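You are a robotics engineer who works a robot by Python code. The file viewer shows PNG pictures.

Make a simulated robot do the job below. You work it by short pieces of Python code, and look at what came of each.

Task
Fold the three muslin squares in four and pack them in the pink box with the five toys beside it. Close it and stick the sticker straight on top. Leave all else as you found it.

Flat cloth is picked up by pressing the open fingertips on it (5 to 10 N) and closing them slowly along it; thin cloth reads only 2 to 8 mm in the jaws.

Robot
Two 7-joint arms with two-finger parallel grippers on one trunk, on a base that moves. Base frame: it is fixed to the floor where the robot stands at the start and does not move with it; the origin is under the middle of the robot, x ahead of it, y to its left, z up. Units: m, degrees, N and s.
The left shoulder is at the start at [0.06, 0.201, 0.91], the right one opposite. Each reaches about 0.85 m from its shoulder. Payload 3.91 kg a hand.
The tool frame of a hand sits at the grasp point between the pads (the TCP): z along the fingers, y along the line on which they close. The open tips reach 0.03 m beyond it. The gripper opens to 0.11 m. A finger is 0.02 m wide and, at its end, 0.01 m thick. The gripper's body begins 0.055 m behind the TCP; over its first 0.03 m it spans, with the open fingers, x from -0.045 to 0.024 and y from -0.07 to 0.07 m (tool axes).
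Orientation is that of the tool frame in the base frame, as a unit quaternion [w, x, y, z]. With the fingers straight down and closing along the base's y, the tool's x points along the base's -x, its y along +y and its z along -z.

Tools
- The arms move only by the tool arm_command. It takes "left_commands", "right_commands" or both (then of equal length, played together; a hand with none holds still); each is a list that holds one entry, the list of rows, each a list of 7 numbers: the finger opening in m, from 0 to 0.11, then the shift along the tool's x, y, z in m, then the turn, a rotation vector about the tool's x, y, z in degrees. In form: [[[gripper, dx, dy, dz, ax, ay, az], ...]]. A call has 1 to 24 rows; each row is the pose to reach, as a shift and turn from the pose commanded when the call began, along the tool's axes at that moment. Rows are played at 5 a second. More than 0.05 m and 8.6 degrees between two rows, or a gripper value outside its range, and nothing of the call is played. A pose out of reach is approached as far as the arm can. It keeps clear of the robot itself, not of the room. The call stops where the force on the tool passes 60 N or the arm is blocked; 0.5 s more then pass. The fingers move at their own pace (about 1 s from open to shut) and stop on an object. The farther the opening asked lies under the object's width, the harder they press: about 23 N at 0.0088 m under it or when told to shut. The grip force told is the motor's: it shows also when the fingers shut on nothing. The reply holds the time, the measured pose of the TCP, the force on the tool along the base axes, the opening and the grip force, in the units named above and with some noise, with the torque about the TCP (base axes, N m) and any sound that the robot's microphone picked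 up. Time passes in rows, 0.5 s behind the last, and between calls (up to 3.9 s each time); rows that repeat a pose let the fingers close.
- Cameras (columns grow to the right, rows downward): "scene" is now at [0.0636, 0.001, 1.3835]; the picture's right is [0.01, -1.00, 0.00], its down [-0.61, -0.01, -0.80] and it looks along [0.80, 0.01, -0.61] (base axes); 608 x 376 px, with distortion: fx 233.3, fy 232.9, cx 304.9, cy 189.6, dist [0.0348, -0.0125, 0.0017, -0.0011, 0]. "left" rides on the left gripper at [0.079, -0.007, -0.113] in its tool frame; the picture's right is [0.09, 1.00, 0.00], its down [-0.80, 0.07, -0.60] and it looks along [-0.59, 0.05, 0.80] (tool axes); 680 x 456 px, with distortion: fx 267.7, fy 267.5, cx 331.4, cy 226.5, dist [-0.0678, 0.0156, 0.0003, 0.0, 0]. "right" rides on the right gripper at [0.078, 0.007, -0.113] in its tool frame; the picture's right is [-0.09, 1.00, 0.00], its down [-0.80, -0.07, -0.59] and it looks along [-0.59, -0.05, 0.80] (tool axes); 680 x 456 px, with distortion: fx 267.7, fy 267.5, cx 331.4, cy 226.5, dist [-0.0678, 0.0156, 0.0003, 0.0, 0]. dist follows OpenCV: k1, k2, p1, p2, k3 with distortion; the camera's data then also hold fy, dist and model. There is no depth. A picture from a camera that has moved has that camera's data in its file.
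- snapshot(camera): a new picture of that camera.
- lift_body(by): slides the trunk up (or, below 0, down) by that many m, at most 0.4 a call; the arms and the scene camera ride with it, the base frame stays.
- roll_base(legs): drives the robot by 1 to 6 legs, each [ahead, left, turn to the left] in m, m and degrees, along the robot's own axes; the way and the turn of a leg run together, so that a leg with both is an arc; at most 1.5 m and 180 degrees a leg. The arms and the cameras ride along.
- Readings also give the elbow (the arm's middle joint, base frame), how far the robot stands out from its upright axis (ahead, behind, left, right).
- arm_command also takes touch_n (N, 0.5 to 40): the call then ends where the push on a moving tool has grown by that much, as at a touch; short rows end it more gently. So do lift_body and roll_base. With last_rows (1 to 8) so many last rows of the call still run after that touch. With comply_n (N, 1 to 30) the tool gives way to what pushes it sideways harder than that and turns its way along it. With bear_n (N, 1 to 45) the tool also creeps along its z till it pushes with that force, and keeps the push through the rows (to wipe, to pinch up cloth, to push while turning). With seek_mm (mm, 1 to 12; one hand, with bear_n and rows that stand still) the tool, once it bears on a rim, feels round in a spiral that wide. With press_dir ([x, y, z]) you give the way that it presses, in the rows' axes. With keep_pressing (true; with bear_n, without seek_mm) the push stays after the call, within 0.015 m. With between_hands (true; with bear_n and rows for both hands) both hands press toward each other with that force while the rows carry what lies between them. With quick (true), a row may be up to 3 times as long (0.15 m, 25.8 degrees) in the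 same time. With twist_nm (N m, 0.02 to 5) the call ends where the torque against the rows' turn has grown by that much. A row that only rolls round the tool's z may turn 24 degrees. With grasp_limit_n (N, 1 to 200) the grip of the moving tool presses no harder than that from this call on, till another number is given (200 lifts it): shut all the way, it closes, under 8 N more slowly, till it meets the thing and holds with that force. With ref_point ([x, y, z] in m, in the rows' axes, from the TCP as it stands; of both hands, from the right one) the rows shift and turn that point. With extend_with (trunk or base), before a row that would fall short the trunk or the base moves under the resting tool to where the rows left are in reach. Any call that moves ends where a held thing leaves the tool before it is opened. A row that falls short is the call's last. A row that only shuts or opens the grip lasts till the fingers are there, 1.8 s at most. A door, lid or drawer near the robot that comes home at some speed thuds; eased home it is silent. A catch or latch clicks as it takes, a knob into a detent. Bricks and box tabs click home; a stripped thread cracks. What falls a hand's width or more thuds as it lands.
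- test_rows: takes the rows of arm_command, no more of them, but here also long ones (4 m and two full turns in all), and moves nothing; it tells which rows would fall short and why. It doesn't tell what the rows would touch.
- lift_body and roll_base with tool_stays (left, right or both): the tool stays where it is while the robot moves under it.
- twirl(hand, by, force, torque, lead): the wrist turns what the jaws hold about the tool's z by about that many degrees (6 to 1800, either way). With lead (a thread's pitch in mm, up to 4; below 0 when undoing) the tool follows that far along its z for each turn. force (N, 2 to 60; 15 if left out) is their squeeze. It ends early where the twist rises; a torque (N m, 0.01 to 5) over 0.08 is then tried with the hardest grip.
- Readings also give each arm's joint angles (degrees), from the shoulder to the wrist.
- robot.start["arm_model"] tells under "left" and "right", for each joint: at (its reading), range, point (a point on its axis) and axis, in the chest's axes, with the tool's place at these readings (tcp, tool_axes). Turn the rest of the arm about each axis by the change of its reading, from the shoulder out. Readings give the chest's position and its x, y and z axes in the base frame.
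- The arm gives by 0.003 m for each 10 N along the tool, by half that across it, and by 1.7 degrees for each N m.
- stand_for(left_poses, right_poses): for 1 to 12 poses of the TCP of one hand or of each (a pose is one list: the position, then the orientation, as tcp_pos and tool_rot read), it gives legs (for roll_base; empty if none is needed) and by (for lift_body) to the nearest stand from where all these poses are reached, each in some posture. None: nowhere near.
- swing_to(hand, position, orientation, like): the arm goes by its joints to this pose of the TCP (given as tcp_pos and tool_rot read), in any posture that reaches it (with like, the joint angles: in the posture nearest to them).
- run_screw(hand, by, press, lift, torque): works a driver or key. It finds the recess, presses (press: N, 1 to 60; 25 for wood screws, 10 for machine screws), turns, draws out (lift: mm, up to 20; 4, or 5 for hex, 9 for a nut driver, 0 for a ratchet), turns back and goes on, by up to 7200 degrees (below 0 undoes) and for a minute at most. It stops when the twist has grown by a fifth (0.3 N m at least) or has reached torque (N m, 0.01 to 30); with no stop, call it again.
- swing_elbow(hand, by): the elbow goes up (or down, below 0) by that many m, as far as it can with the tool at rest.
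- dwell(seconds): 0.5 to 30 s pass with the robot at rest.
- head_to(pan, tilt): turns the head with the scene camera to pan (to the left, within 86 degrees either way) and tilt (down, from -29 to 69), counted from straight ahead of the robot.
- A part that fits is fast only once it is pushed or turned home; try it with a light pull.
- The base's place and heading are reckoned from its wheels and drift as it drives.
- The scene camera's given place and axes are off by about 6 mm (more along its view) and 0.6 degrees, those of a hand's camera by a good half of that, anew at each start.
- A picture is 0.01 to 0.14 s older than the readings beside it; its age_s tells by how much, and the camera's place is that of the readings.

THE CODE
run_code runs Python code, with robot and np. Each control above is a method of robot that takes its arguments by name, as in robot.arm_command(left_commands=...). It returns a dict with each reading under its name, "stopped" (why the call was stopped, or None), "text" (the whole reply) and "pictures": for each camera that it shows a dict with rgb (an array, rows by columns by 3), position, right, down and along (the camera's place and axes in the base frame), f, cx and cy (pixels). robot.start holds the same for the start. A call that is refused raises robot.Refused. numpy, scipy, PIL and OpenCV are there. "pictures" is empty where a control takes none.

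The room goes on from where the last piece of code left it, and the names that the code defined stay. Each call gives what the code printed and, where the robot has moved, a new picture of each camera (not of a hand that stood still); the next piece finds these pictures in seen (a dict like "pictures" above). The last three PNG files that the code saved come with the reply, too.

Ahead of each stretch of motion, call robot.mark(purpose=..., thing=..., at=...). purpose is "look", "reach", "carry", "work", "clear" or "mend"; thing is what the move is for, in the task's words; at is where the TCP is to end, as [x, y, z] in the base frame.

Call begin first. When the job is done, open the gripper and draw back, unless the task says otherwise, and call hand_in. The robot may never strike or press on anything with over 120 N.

Request:
begin()

```text
The code runs in /workdir/runs/start0.
clock: 0.0
left_tcp_pos: [0.4197, 0.149, 0.9593]
left_tool_rot: [-0.001, 0.0, 1.0, 0.0]
left_ft_force: [0.0, 0.0, 0.0]
left_torque: [0.0, 0.0, 0.0]
left_grip_width: 0.1099
left_grasp_force: 0.1
left_joint angles: [-20.1, 15.3, 0.9, 94.3, -19.3, 78.5, 26.3]
left_elbow: [0.144, 0.284, 1.227]
right_tcp_pos: [0.4178, -0.1559, 0.9206]
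right_tool_rot: [0.001, 0.0, 1.0, 0.001]
right_ft_force: [0.0, 0.0, 0.0]
right_torque: [0.0, 0.0, 0.0]
right_grip_width: 0.1099
right_grasp_force: 0.0
right_joint angles: [-15.8, 16.2, 2.9, 99.9, -20.8, 71.6, 26.6]
right_elbow: [0.151, -0.289, 1.224]
trunk travel left (down, up): [-0.354, 0.236]
robot x, y, heading: [-0.0034, 0.0041, 0.0]
stands out: [0.47, 0.29, 0.36, 0.36]
chest position: [0.0014, -0.0, 0.9101]
chest axes: [[1.0, 0.0, -0.0016], [0.0, 1.0, 0.0], [0.0016, 0.0, 1.0]]
head pan, tilt: [0.7, 37.2]
at 0 s; pictures: scene, right, left
```

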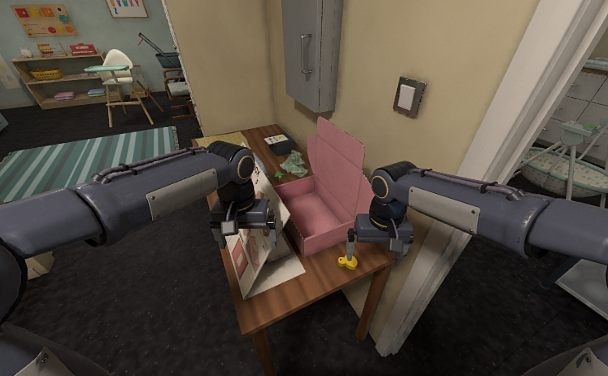

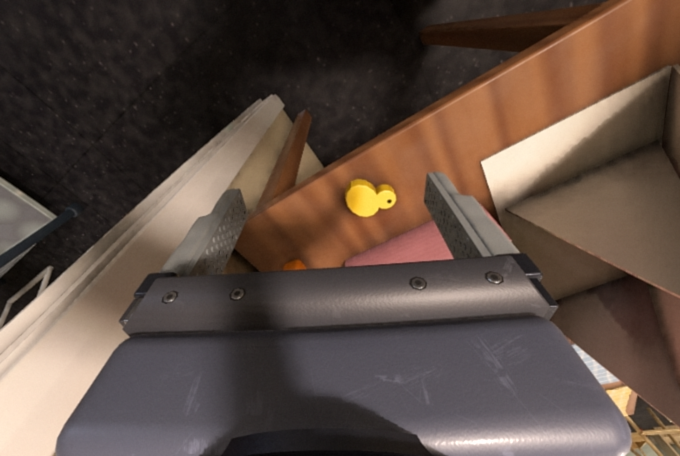

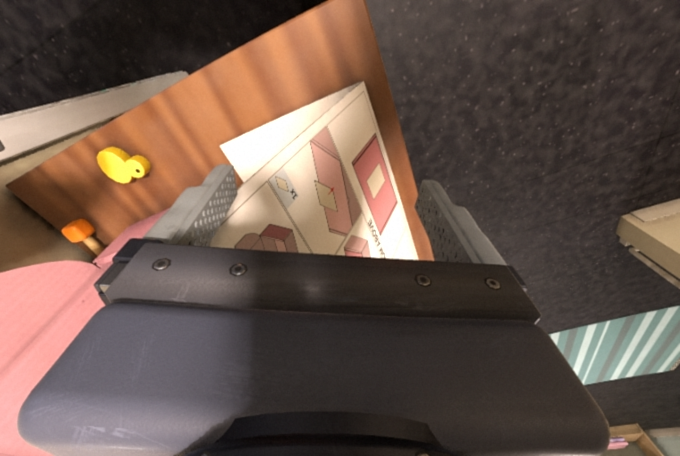

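```python
from PIL import Image
import cv2, json
print(robot.start.keys())
for k,v in robot.start['pictures'].items():
    print(k, {kk:(vv if kk!='rgb' else vv.shape) for kk,vv in v.items()})
print(robot.start['arm_model'])
def save(p,name,crop=None,s=2):
    im=Image.fromarray(np.asarray(p['rgb']).astype('uint8'))
    if crop: im=im.crop(crop)
    im=im.resize((int(im.width*s),int(im.height*s)),Image.LANCZOS)
    im.save(name)
P=robot.start['pictures']
save(P['scene'],'a.png',(170,100,440,340),5)
save(P['scene'],'b.png',None,2.5)
print([m for m in dir(robot) if not m.startswith('_')])
```

```text
dict_keys(['stopped', 'text', 'clock', 'left_tcp_pos', 'left_tool_rot', 'left_ft_force', 'left_torque', 'left_grip_width', 'left_grasp_force', 'left_joint angles', 'left_elbow', 'right_tcp_pos', 'right_tool_rot', 'right_ft_force', 'right_torque', 'right_grip_width', 'right_grasp_force', 'right_joint angles', 'right_elbow', 'trunk travel left (down, up)', 'robot x, y, heading', 'stands out', 'chest position', 'chest axes', 'head pan, tilt', 'pictures', 'arm_model'])
scene {'position': array([6.3600e-02, 1.0000e-03, 1.3835e+00]), 'right': array([ 0.0116, -0.9999,  0.    ]), 'down': array([-0.6053, -0.007 , -0.796 ]), 'along': array([ 0.7959,  0.0093, -0.6053]), 'f': 233.3, 'cx': 304.9, 'cy': 189.6, 'fy': 232.9, 'dist': array([ 0.0348, -0.0125,  0.0017, -0.0011,  0.    ]), 'model': 'radial', 'age_s': 0.084, 'rgb': (376, 608, 3)}
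right {'position': array([ 0.3394, -0.1488,  1.0328]), 'right': array([0.0892, 0.9961, 0.0025]), 'down': array([ 0.7999, -0.0731,  0.5958]), 'along': array([ 0.5936, -0.051 , -0.8032]), 'f': 267.7, 'cx': 331.4, 'cy': 226.5, 'fy': 267.5, 'dist': array([-0.0678,  0.0156,  0.0003,  0.    ,  0.    ]), 'model': 'radial', 'age_s': 0.085, 'rgb': (456, 680, 3)}
left {'position': array([0.342 , 0.1424, 1.0715]), 'right': array([-0.0878,  0.9961,  0.001 ]), 'down': array([0.8014, 0.07  , 0.5941]), 'along': array([ 0.5917,  0.0529, -0.8044]), 'f': 267.7, 'cx': 331.4, 'cy': 226.5, 'fy': 267.5, 'dist': array([-0.0678,  0.0156,  0.0003,  0.    ,  0.    ]), 'model': 'radial', 'age_s': 0.077, 'rgb': (456, 680, 3)}
{'left': {'at': [-20.12, 15.32, 0.94, 94.26, -19.33, 78.53, 26.29], 'range': [[-129.0, 129.0], [-84.0, 118.0], [-147.0, 147.0], [2.0, 152.0], [-164.0, 164.0], [-115.0, 115.0], [-172.0, 172.0]], 'point': [[0.0588, 0.1462, -0.1509], [0.0586, 0.2014, 0.0003], [0.0836, 0.2263, 0.0954], [0.1419, 0.2843, 0.3172], [0.2297, 0.241, 0.2975], [0.4163, 0.149, 0.2557], [0.4164, 0.149, 0.1857]], 'axis': [[-0.0015, 0.3429, 0.9394], [0.3446, 0.882, -0.3214], [-0.2466, -0.2453, -0.9376], [0.3594, 0.8753, -0.3236], [-0.8792, 0.4338, 0.197], [0.4427, 0.8967, 0.001], [-0.0021, -0.0001, 1.0]], 'slides': [False, False, False, False, False, False, False], 'tcp': [0.4167, 0.149, 0.0507], 'tool_axes': [[-1.0, -0.0003, -0.0021], [-0.0003, 1.0, 0.0001], [0.0021, 0.0001, -1.0]]}, 'right': {'at': [-15.78, 16.18, 2.88, 99.9, -20.84, 71.59, 26.58], 'range': [[-129.0, 129.0], [-84.0, 118.0], [-147.0, 147.0], [2.0, 152.0], [-164.0, 164.0], [-115.0, 115.0], [-172.0, 172.0]], 'point': [[0.0588, -0.1462, -0.1509], [0.0586, -0.2014, 0.0003], [0.0856, -0.2276, 0.0945], [0.1487, -0.2886, 0.3142], [0.2336, -0.2463,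 0.2831], [0.414, -0.1562, 0.217], [0.4143, -0.1561, 0.147]], 'axis': [[0.0015, 0.3429, -0.9394], [-0.2725, 0.904, 0.3295], [0.2667, -0.2581, 0.9286], [-0.3186, 0.8857, 0.3377], [0.8502, 0.4245, -0.3113], [-0.4468, 0.8946, -0.0005], [0.0044, 0.0017, -1.0]], 'slides': [False, False, False, False, False, False, False], 'tcp': [0.4149, -0.1558, 0.012], 'tool_axes': [[-1.0, 0.0007, -0.0044], [0.0007, 1.0, 0.0017], [0.0044, 0.0017, -1.0]]}}
['Refused', 'start']
at 0 s; pictures: a.png, b.png
```

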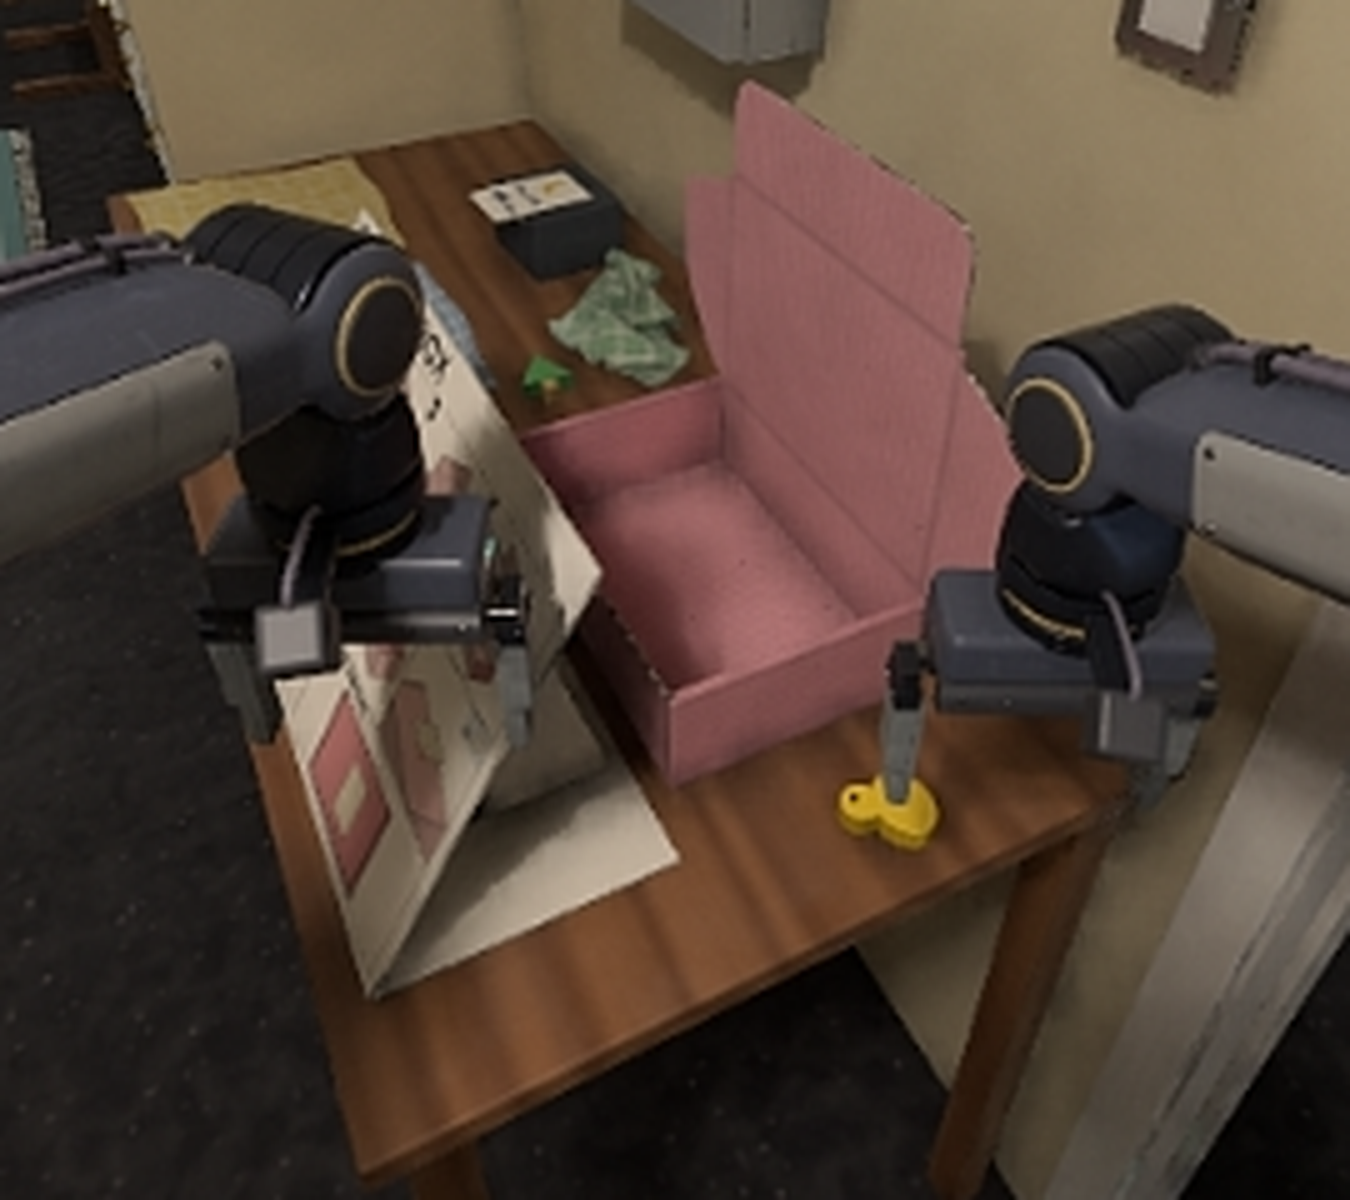

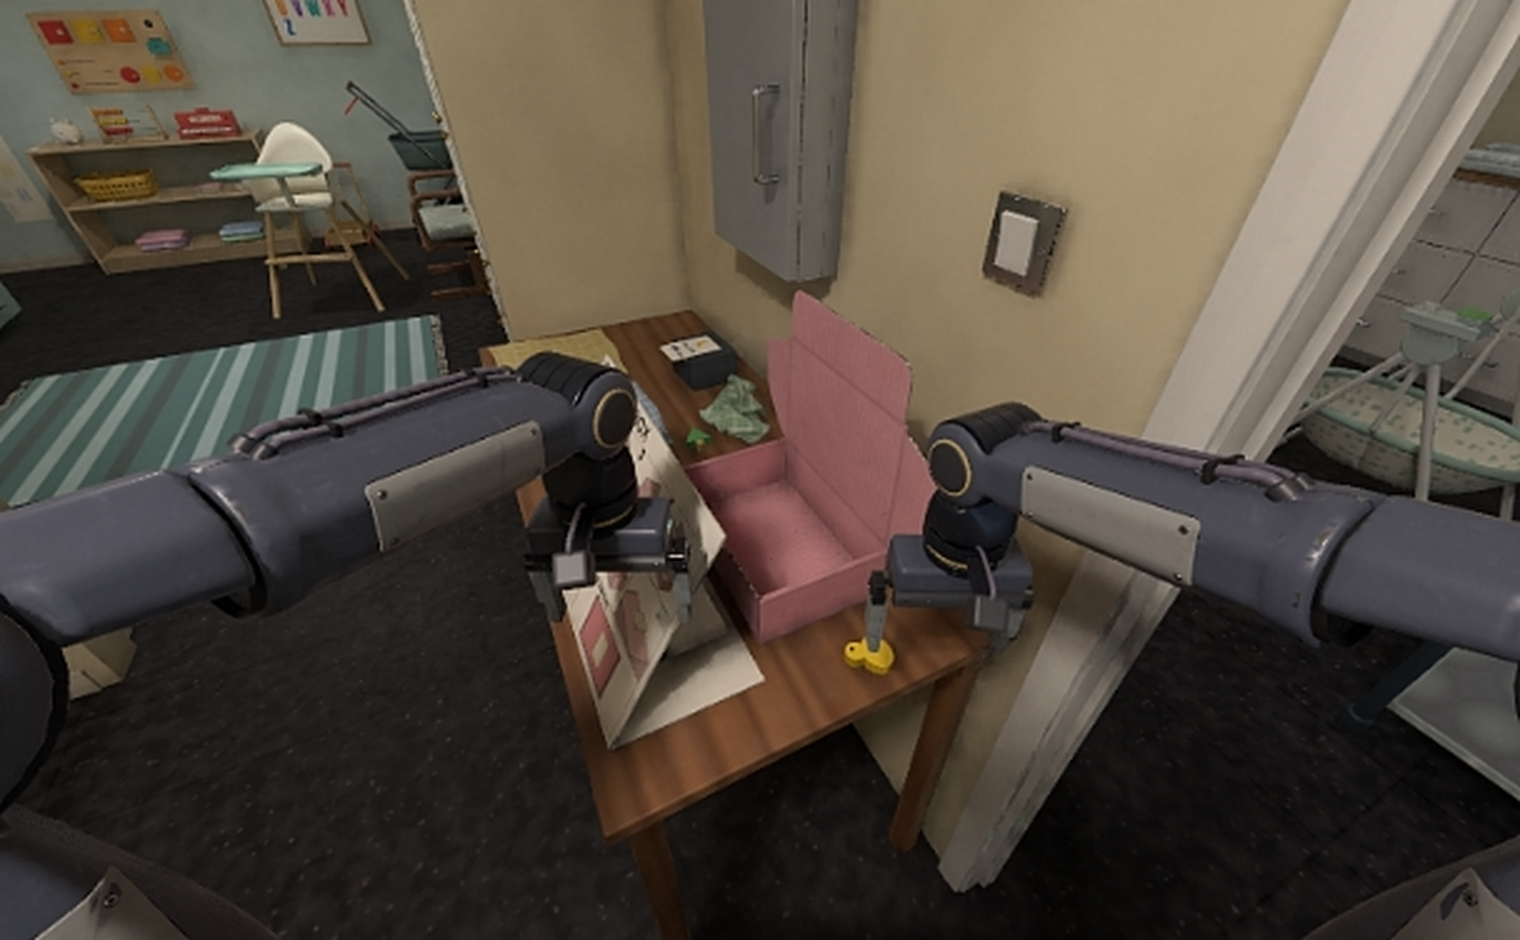

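```python
from scipy.spatial.transform import Rotation as R
np.set_printoptions(precision=4,suppress=True)
def K(p): return np.array([[p['f'],0,p['cx']],[0,p.get('fy',p['f']),p['cy']],[0,0,1.]])
def RC(p):
    M=np.array([p['right'],p['down'],p['along']],float)
    u,_,vt=np.linalg.svd(M); return u@vt
def ray(p,uv):
    n=cv2.undistortPointsIter(np.array([[uv]],float),K(p),np.array(p['dist'],float),None,None,(cv2.TERM_CRITERIA_COUNT|cv2.TERM_CRITERIA_EPS,100,1e-10))[0,0]
    d=RC(p).T@np.array([n[0],n[1],1.]); return np.array(p['position'],float),d/np.linalg.norm(d)
def onz(p,uv,z):
    o,d=ray(p,uv); return o+d*(z-o[2])/d[2]
def tri(*obs):
    A=np.zeros((3,3));b=np.zeros(3);rs=[]
    for p,uv in obs:
        o,d=ray(p,uv);M=np.eye(3)-np.outer(d,d);A+=M;b+=M@o;rs.append((o,M))
    x=np.linalg.solve(A,b)
    return x,[round(float(np.linalg.norm(M@(x-o))),4) for o,M in rs]
def proj(p,X):
    X=np.atleast_2d(np.array(X,float)); c=(X-np.array(p['position']))@RC(p).T
    uv,_=cv2.projectPoints(c,np.zeros(3),np.zeros(3),K(p),np.array(p['dist'],float)); return uv[:,0]
S,Lp,Rp=P['scene'],P['left'],P['right']
print('duck eye',tri((S,(170+855/5,100+797/5)),(Rp,(389.5,201)),(Lp,(137,171))))
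print('card base corner',tri((S,(170+678/5,100+860/5)),(Rp,(482,161)),(Lp,(220,145))))
print('card front corner',tri((S,(170+374/5,100+997/5)),(Rp,(672,66)),(Lp,(364,82))))
save(Lp,'a.png',None,2);save(Rp,'b.png',None,2)
```

```text
duck eye (array([ 0.5073, -0.0986,  0.7658]), [0.0102, 0.0037, 0.0073])
card base corner (array([0.471 , 0.0097, 0.7525]), [0.0092, 0.0013, 0.0081])
card front corner (array([0.3861, 0.1739, 0.7551]), [0.0081, 0.0022, 0.0089])
at 0 s; pictures: a.png, b.png
```

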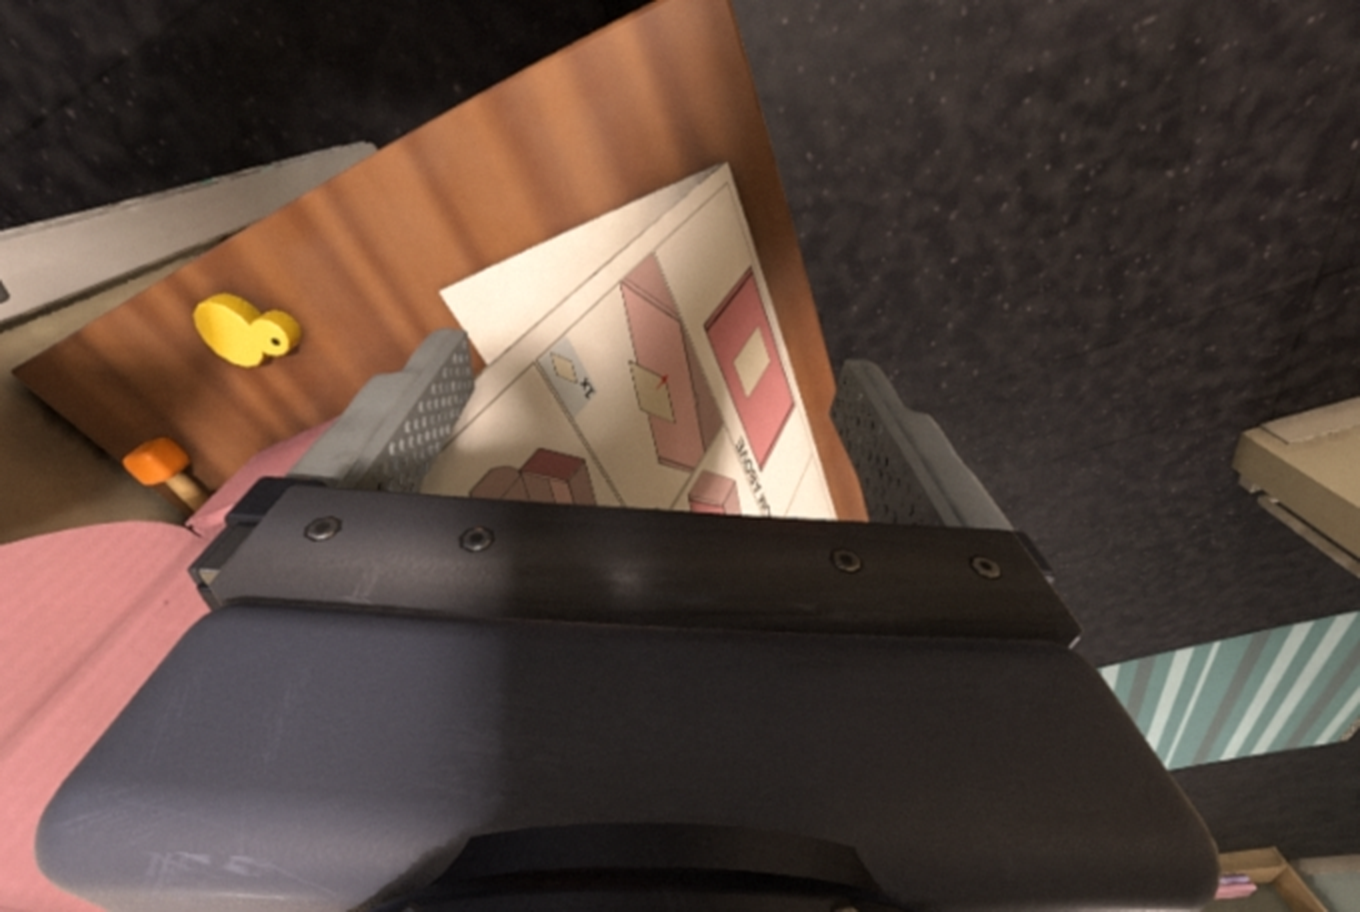

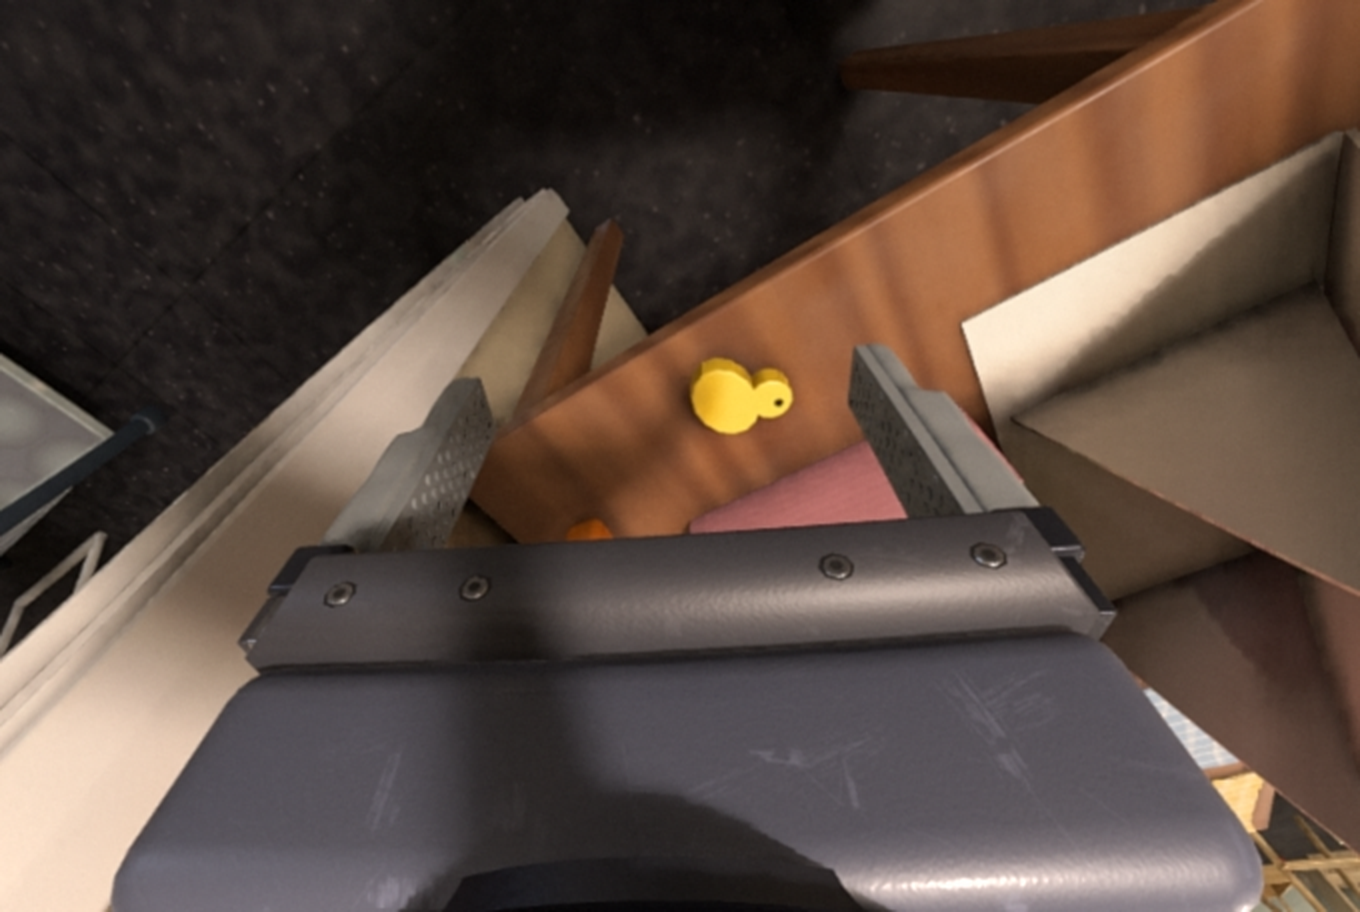

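```python
def A(x,y): return (170+x/5,100+y/5)
for n,uv in dict(nearL=A(362,1172),nearR=A(1135,775),farR=A(530,121),farL=A(107,198),boxFR=A(672,785),duck=A(890,815),tree=A(548,378),green=A(620,320),blk=A(540,280)).items():
    print(n,onz(S,uv,0.75))
print('nearR L',onz(Lp,(7,185),.75))
print('card top near', tri((S,A(603,573)),(Rp,(680,298))))
for n,uv in dict(thing=(135/2.5,655/2.5),thing2=(75/2.5,700/2.5),door=(960/2.5,890/2.5),rug=(440/2.5,315/2.5),rug2=(0,500/2.5),leg=(905/2.5,848/2.5)).items(): print(n,onz(S,uv,0))
print(onz(Lp,(617,235),0))
for z in [.8,.82,.84]: print(z,onz(S,A(672,695),z),onz(S,A(720,378),z),onz(S,A(922,603),z))
for z in [.9,.95,1.0,1.05]: print(z,onz(S,A(603,573),z),onz(S,A(365,212),z),onz(S,A(745,82),z))
```

```text
nearL [0.3089 0.1566 0.75  ]
nearR [ 0.5478 -0.2938  0.75  ]
farR [1.6616 0.2242 0.75  ]
farL [1.4007 0.7174 0.75  ]
boxFR [0.5353 0.0081 0.75  ]
duck [ 0.5145 -0.1301  0.75  ]
tree [1.008  0.1351 0.75  ]
green [1.118  0.0704 0.75  ]
blk [1.2025 0.163  0.75  ]
nearR L [ 0.5451 -0.3043  0.75  ]
card top near (array([0.4933, 0.0461, 0.9523]), [0.0183, 0.0183])
thing [1.0492 1.7257 0.    ]
thing2 [0.9139 1.763  0.    ]
door [ 0.5104 -0.3907 -0.    ]
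rug [3.4464 1.9772 0.    ]
rug2 [ 1.7045  2.7783 -0.    ]
leg [ 0.583  -0.2945  0.    ]
[1.0515 1.7669 0.    ]
0.8 [0.5673 0.0084 0.8   ] [ 0.9353 -0.0297  0.8   ] [ 0.6529 -0.166   0.8   ]
0.82 [0.55   0.0082 0.82  ] [ 0.9054 -0.0286  0.82  ] [ 0.6327 -0.1602  0.82  ]
0.84 [0.5327 0.0079 0.84  ] [ 0.8755 -0.0276  0.84  ] [ 0.6125 -0.1545  0.84  ]
0.9 [0.5749 0.0498 0.9   ] [1.0593 0.3001 0.9   ] [ 1.4051 -0.0656  0.9   ]
0.95 [0.522  0.0448 0.95  ] [0.9563 0.2692 0.95  ] [ 1.2664 -0.0587  0.95  ]
1.0 [0.4691 0.0397 1.    ] [0.8533 0.2382 1.    ] [ 1.1277 -0.0518  1.    ]
1.05 [0.4163 0.0347 1.05  ] [0.7504 0.2073 1.05  ] [ 0.9889 -0.0449  1.05  ]
at 0 s; pictures: none, as the robot has not moved
```

```python
robot.mark(purpose="look",thing="floor in front of the table",at=[0.42,0.149,1.12])
r=robot.lift_body(by=0.16); print(r['text'])
r=robot.head_to(pan=60,tilt=45); print(r['text'])
```

```text
clock: 2.5
left_tcp_pos: [0.4199, 0.1489, 1.1189]
left_tool_rot: [-0.001, 0.0, 1.0, 0.0]
left_ft_force: [0.1, -0.1, -0.2]
left_torque: [0.02, 0.02, 0.0]
left_grip_width: 0.1099
left_grasp_force: 0.0
left_joint angles: [-20.2, 15.4, 0.8, 94.3, -19.3, 78.5, 26.3]
left_elbow: [0.144, 0.284, 1.387]
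right_tcp_pos: [0.418, -0.1562, 1.0798]
right_tool_rot: [0.0, 0.0, 1.0, 0.001]
right_ft_force: [0.0, 0.2, 0.0]
right_torque: [-0.03, -0.01, 0.0]
right_grip_width: 0.1099
right_grasp_force: 0.0
right_joint angles: [-16.0, 16.2, 2.5, 100.0, -20.7, 71.5, 26.5]
right_elbow: [0.151, -0.288, 1.384]
trunk travel left (down, up): [-0.514, 0.076]
robot x, y, heading: [-0.0034, 0.0041, 0.0]
stands out: [0.47, 0.29, 0.36, 0.36]
chest position: [0.0017, 0.0, 1.0703]
chest axes: [[1.0, 0.0, -0.0016], [0.0, 1.0, 0.0], [0.0016, 0.0, 1.0]]
head pan, tilt: [0.7, 37.2]
clock: 4.2
left_tcp_pos: [0.42, 0.1489, 1.1192]
left_tool_rot: [-0.001, 0.0, 1.0, 0.0]
left_ft_force: [-0.1, 0.0, -0.3]
left_torque: [-0.01, -0.01, 0.0]
left_grip_width: 0.1099
left_grasp_force: 0.1
left_joint angles: [-20.2, 15.4, 0.8, 94.2, -19.3, 78.5, 26.2]
left_elbow: [0.144, 0.284, 1.387]
right_tcp_pos: [0.418, -0.1561, 1.0804]
right_tool_rot: [0.0, 0.0, 1.0, 0.001]
right_ft_force: [0.0, 0.2, -0.2]
right_torque: [-0.03, 0.0, 0.0]
right_grip_width: 0.1099
right_grasp_force: 0.2
right_joint angles: [-16.0, 16.2, 2.5, 99.9, -20.7, 71.5, 26.5]
right_elbow: [0.151, -0.288, 1.384]
trunk travel left (down, up): [-0.514, 0.076]
robot x, y, heading: [-0.0034, 0.0041, 0.0]
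stands out: [0.47, 0.29, 0.36, 0.36]
chest position: [0.0017, 0.0, 1.0703]
chest axes: [[1.0, 0.0, -0.0016], [0.0, 1.0, 0.0], [0.0016, 0.0, 1.0]]
head pan, tilt: [60.1, 45.1]
at 4 s; pictures: scene, right, left
```

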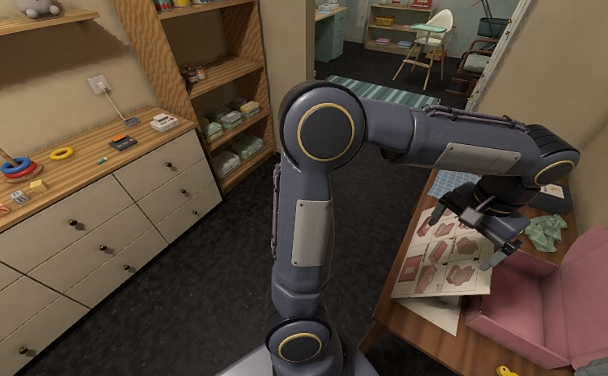

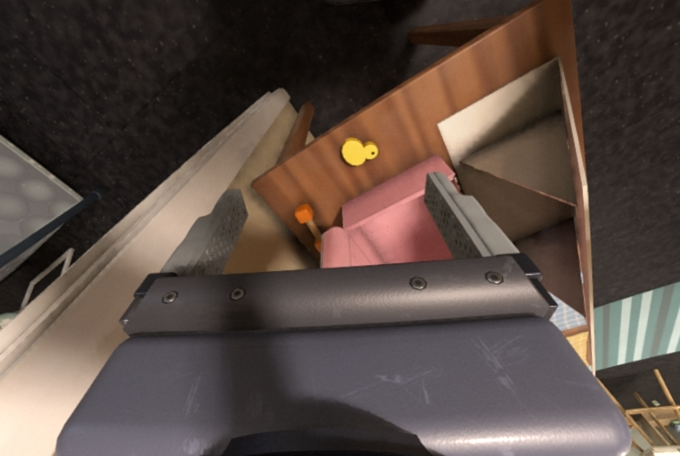

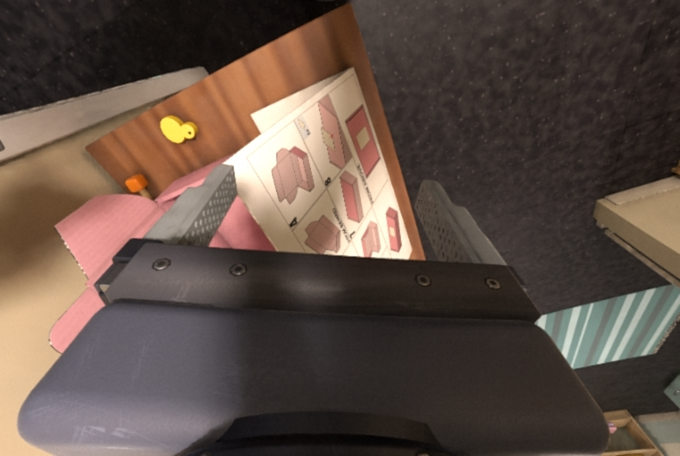

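```python
P1=dict(seen); S1=P1['scene']
th=np.radians(27.2); O=np.array([0.309,0.157,0]); 
RT=np.array([[np.sin(th),np.cos(th),0],[-np.cos(th),np.sin(th),0],[0,0,1]])  # columns: table X (into), Y (left), Z
def toT(p): return (np.array(p)-O)@RT
def toB(p): return np.array(p)@RT.T+O
for uv in [(220,203),(130,280),(20,372),(275,153),(225,192)]:
    x=onz(S1,uv,0); print(uv,x,toT(x))
for uv in [(372,318),(433,170)]:
    x=onz(S1,uv,.75); print(uv,x,toT(x))
save(S1,'a.png',(370,150,608,376),5)
save(P1['left'],'b.png',(200,50,460,280),5)
```

```text
(220, 203) [ 0.0504  1.624  -0.    ] [-1.4229  0.4406 -0.    ]
(130, 280) [-0.6433  1.2444  0.    ] [-1.4025 -0.3499  0.    ]
(20, 372) [-1.154  0.983  0.   ] [-1.4034 -0.9236  0.    ]
(275, 153) [0.7729 2.0524 0.    ] [-1.4737  1.279   0.    ]
(225, 192) [0.1267 1.7349 0.    ] [-1.4867  0.5591  0.    ]
(372, 318) [0.3046 0.1714 0.75  ] [-0.0149  0.0027  0.75  ]
(433, 170) [1.0407 0.5447 0.75  ] [-0.0104  0.828   0.75  ]
at 4 s; pictures: a.png, b.png
```

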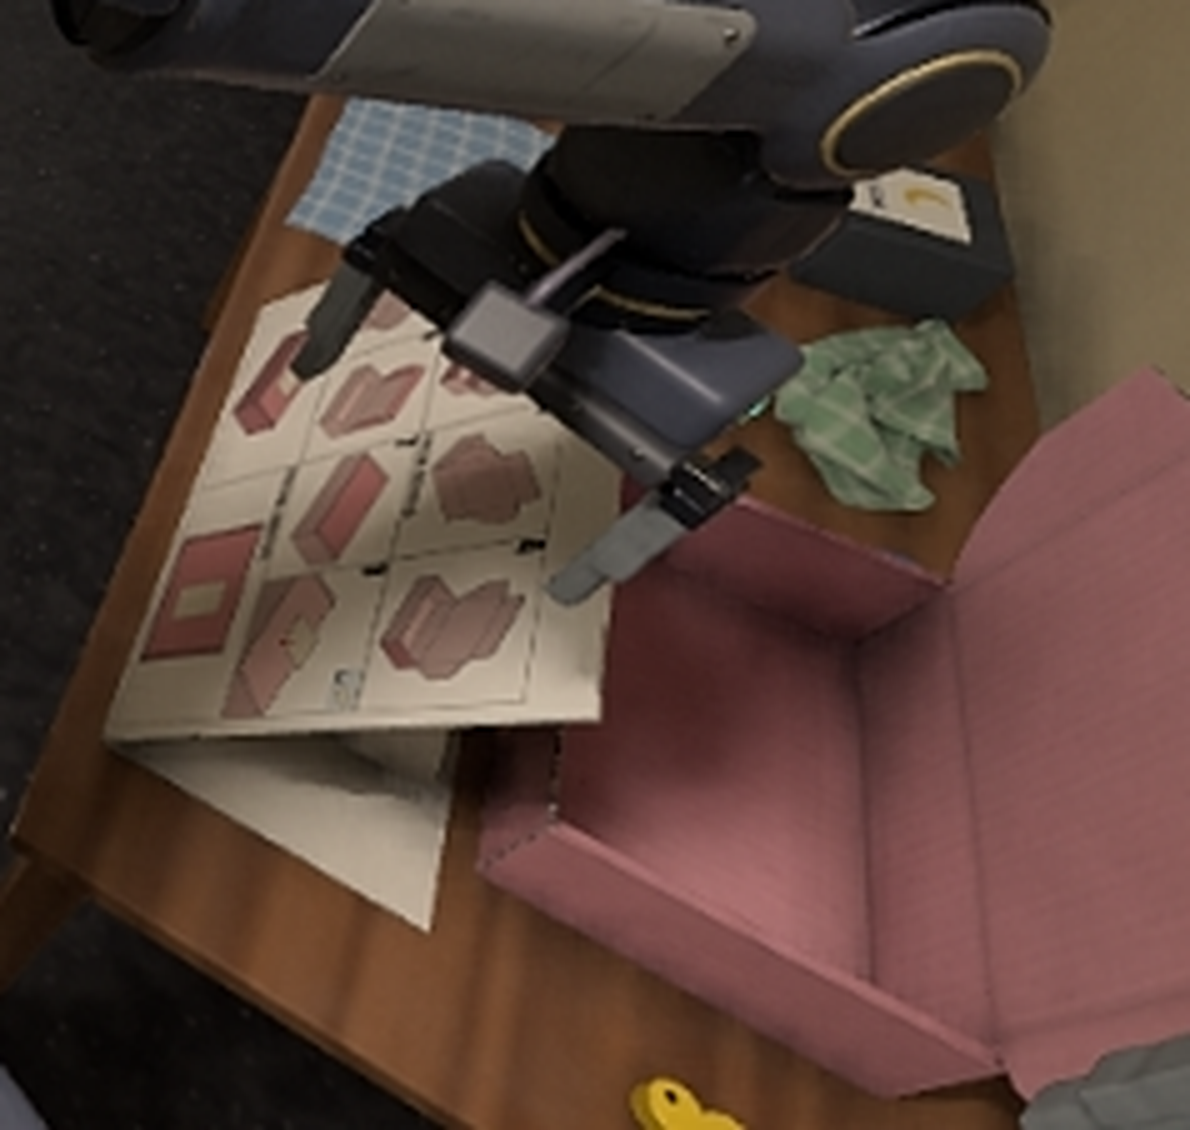

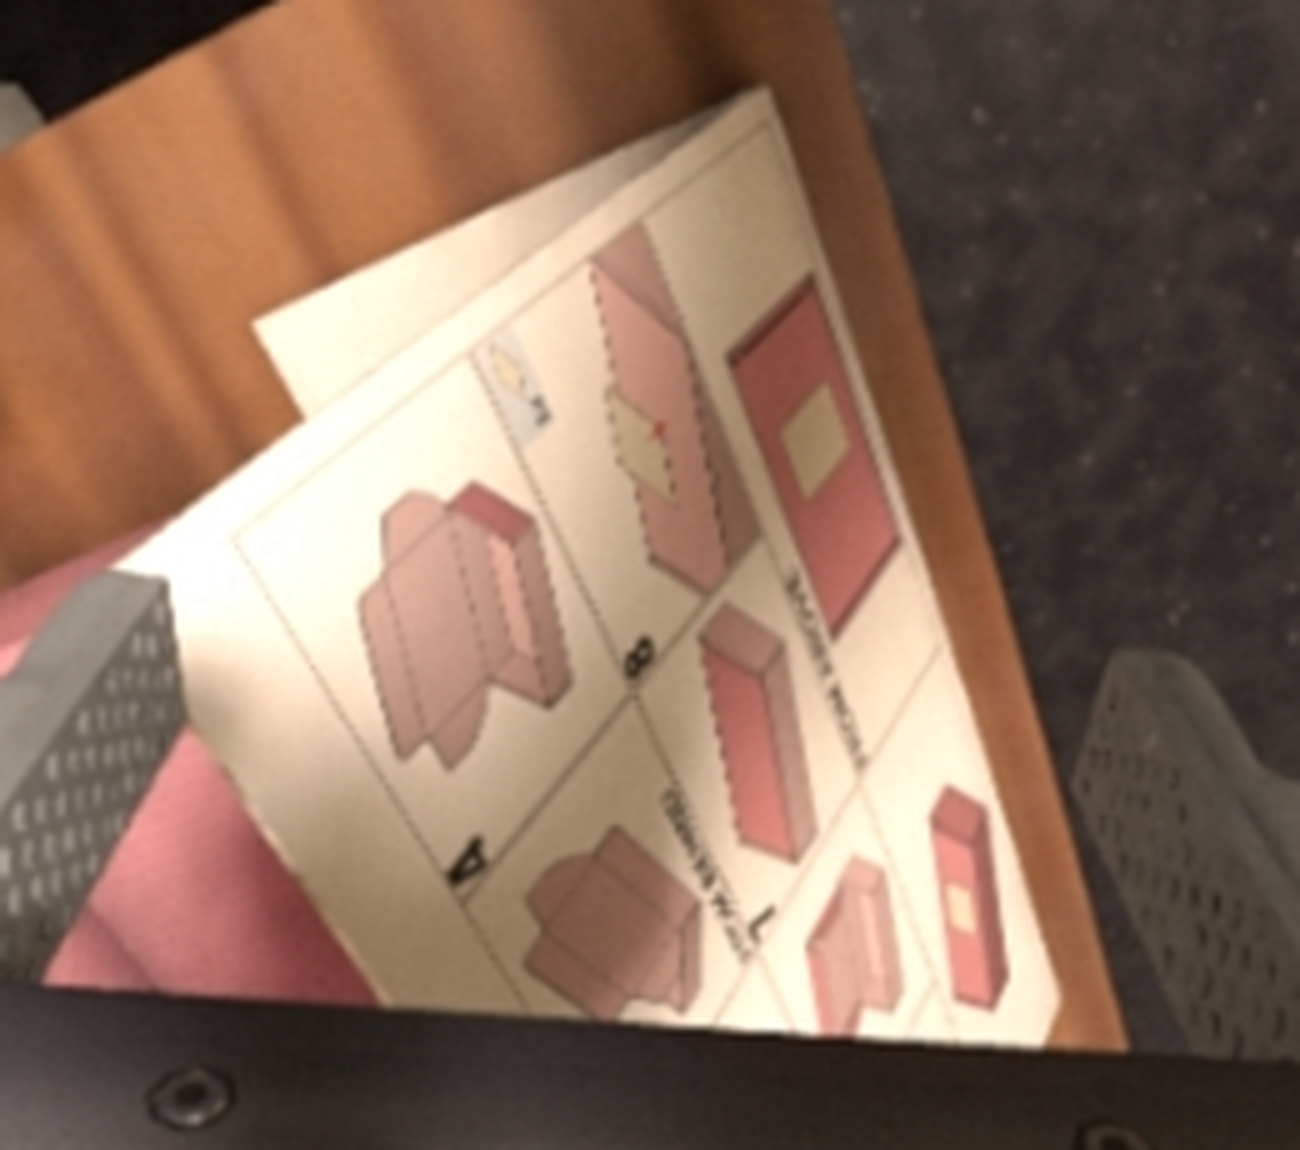

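```python
robot.mark(purpose="reach",thing="front of the table with the muslin squares",at=[0.82,0.5,1.1])
r=robot.roll_base(legs=[[-0.08,0.6,0],[0.483,0.646,-62.8]]); print(r['text'])
r=robot.head_to(pan=0,tilt=50); print(r['text'][-300:])
```

```text
clock: 11.7
left_tcp_pos: [0.973, 0.5322, 1.1197]
left_tool_rot: [-0.001, 0.543, 0.84, 0.0]
left_ft_force: [0.3, -0.2, -0.2]
left_torque: [0.03, 0.04, 0.0]
left_grip_width: 0.1099
left_grasp_force: 0.1
left_joint angles: [-20.3, 15.3, 0.8, 94.3, -19.3, 78.6, 26.3]
left_elbow: [0.984, 0.839, 1.387]
right_tcp_pos: [0.694, 0.4092, 1.0808]
right_tool_rot: [0.001, 0.544, 0.839, 0.001]
right_ft_force: [0.2, 0.3, 0.0]
right_torque: [-0.04, 0.02, 0.0]
right_grip_width: 0.1099
right_grasp_force: 0.0
right_joint angles: [-16.1, 16.1, 2.5, 100.0, -20.7, 71.6, 26.5]
right_elbow: [0.464, 0.599, 1.384]
trunk travel left (down, up): [-0.515, 0.075]
robot x, y, heading: [0.6664, 0.8581, -65.6]
stands out: [0.47, 0.29, 0.36, 0.36]
chest position: [0.666, 0.8525, 1.0703]
chest axes: [[0.4097, -0.9122, -0.0013], [0.9122, 0.4097, 0.0002], [0.0003, -0.0013, 1.0]]
head pan, tilt: [60.1, 45.1]
cut short: leg 2
 0.598, 1.384]
trunk travel left (down, up): [-0.515, 0.075]
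robot x, y, heading: [0.6664, 0.8582, -65.6]
stands out: [0.47, 0.29, 0.36, 0.36]
chest position: [0.6663, 0.8523, 1.0703]
chest axes: [[0.4097, -0.9122, -0.0016], [0.9122, 0.4097, 0.0], [0.0006, -0.0014, 1.0]]
head pan, tilt: [-0.1, 50.1]
at 13 s; pictures: scene, right, left
```

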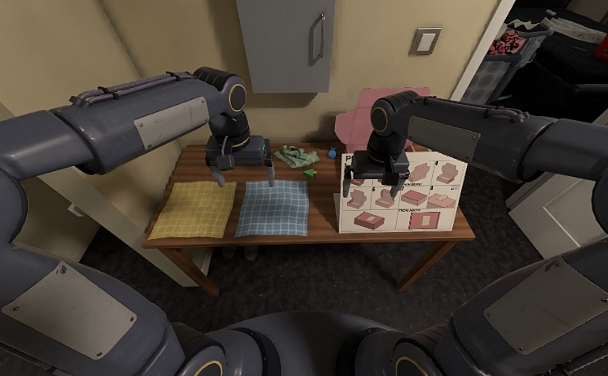

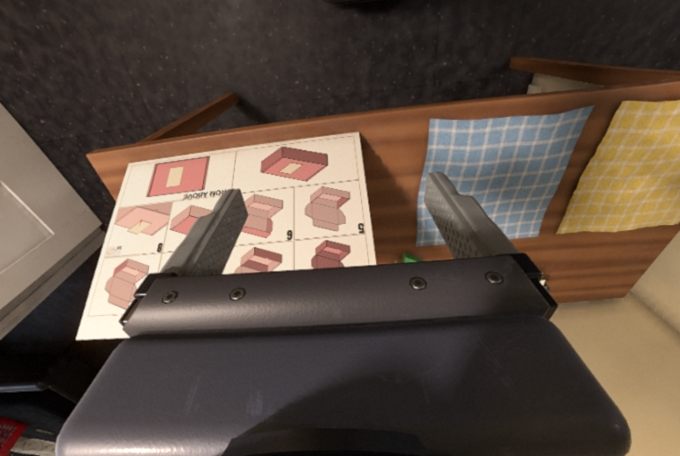

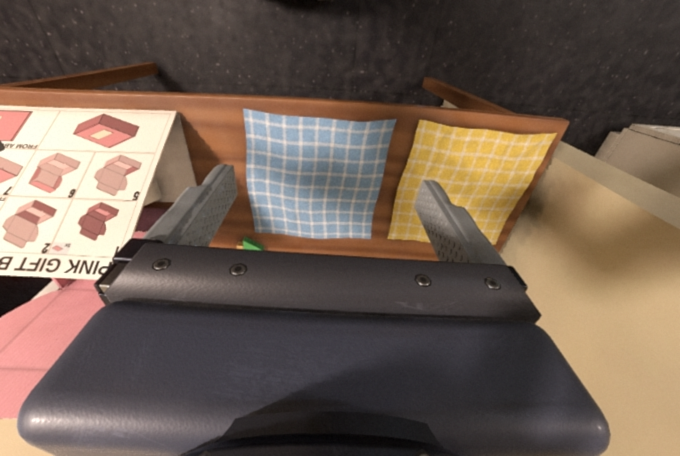

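```python
P2=dict(seen); S2=P2['scene']
save(S2,'a.png',(130,80,490,260),4.4)
im=Image.fromarray(P2['right']['rgb']).crop((60,110,400,350)).rotate(180).resize((1360,960),Image.LANCZOS); im.save('b.png')
im=Image.fromarray(P2['left']['rgb']).crop((0,80,260,300)).rotate(180).resize((1300,1100),Image.LANCZOS); im.save('c.png')
```

```text
at 13 s; pictures: a.png, b.png, c.png
```

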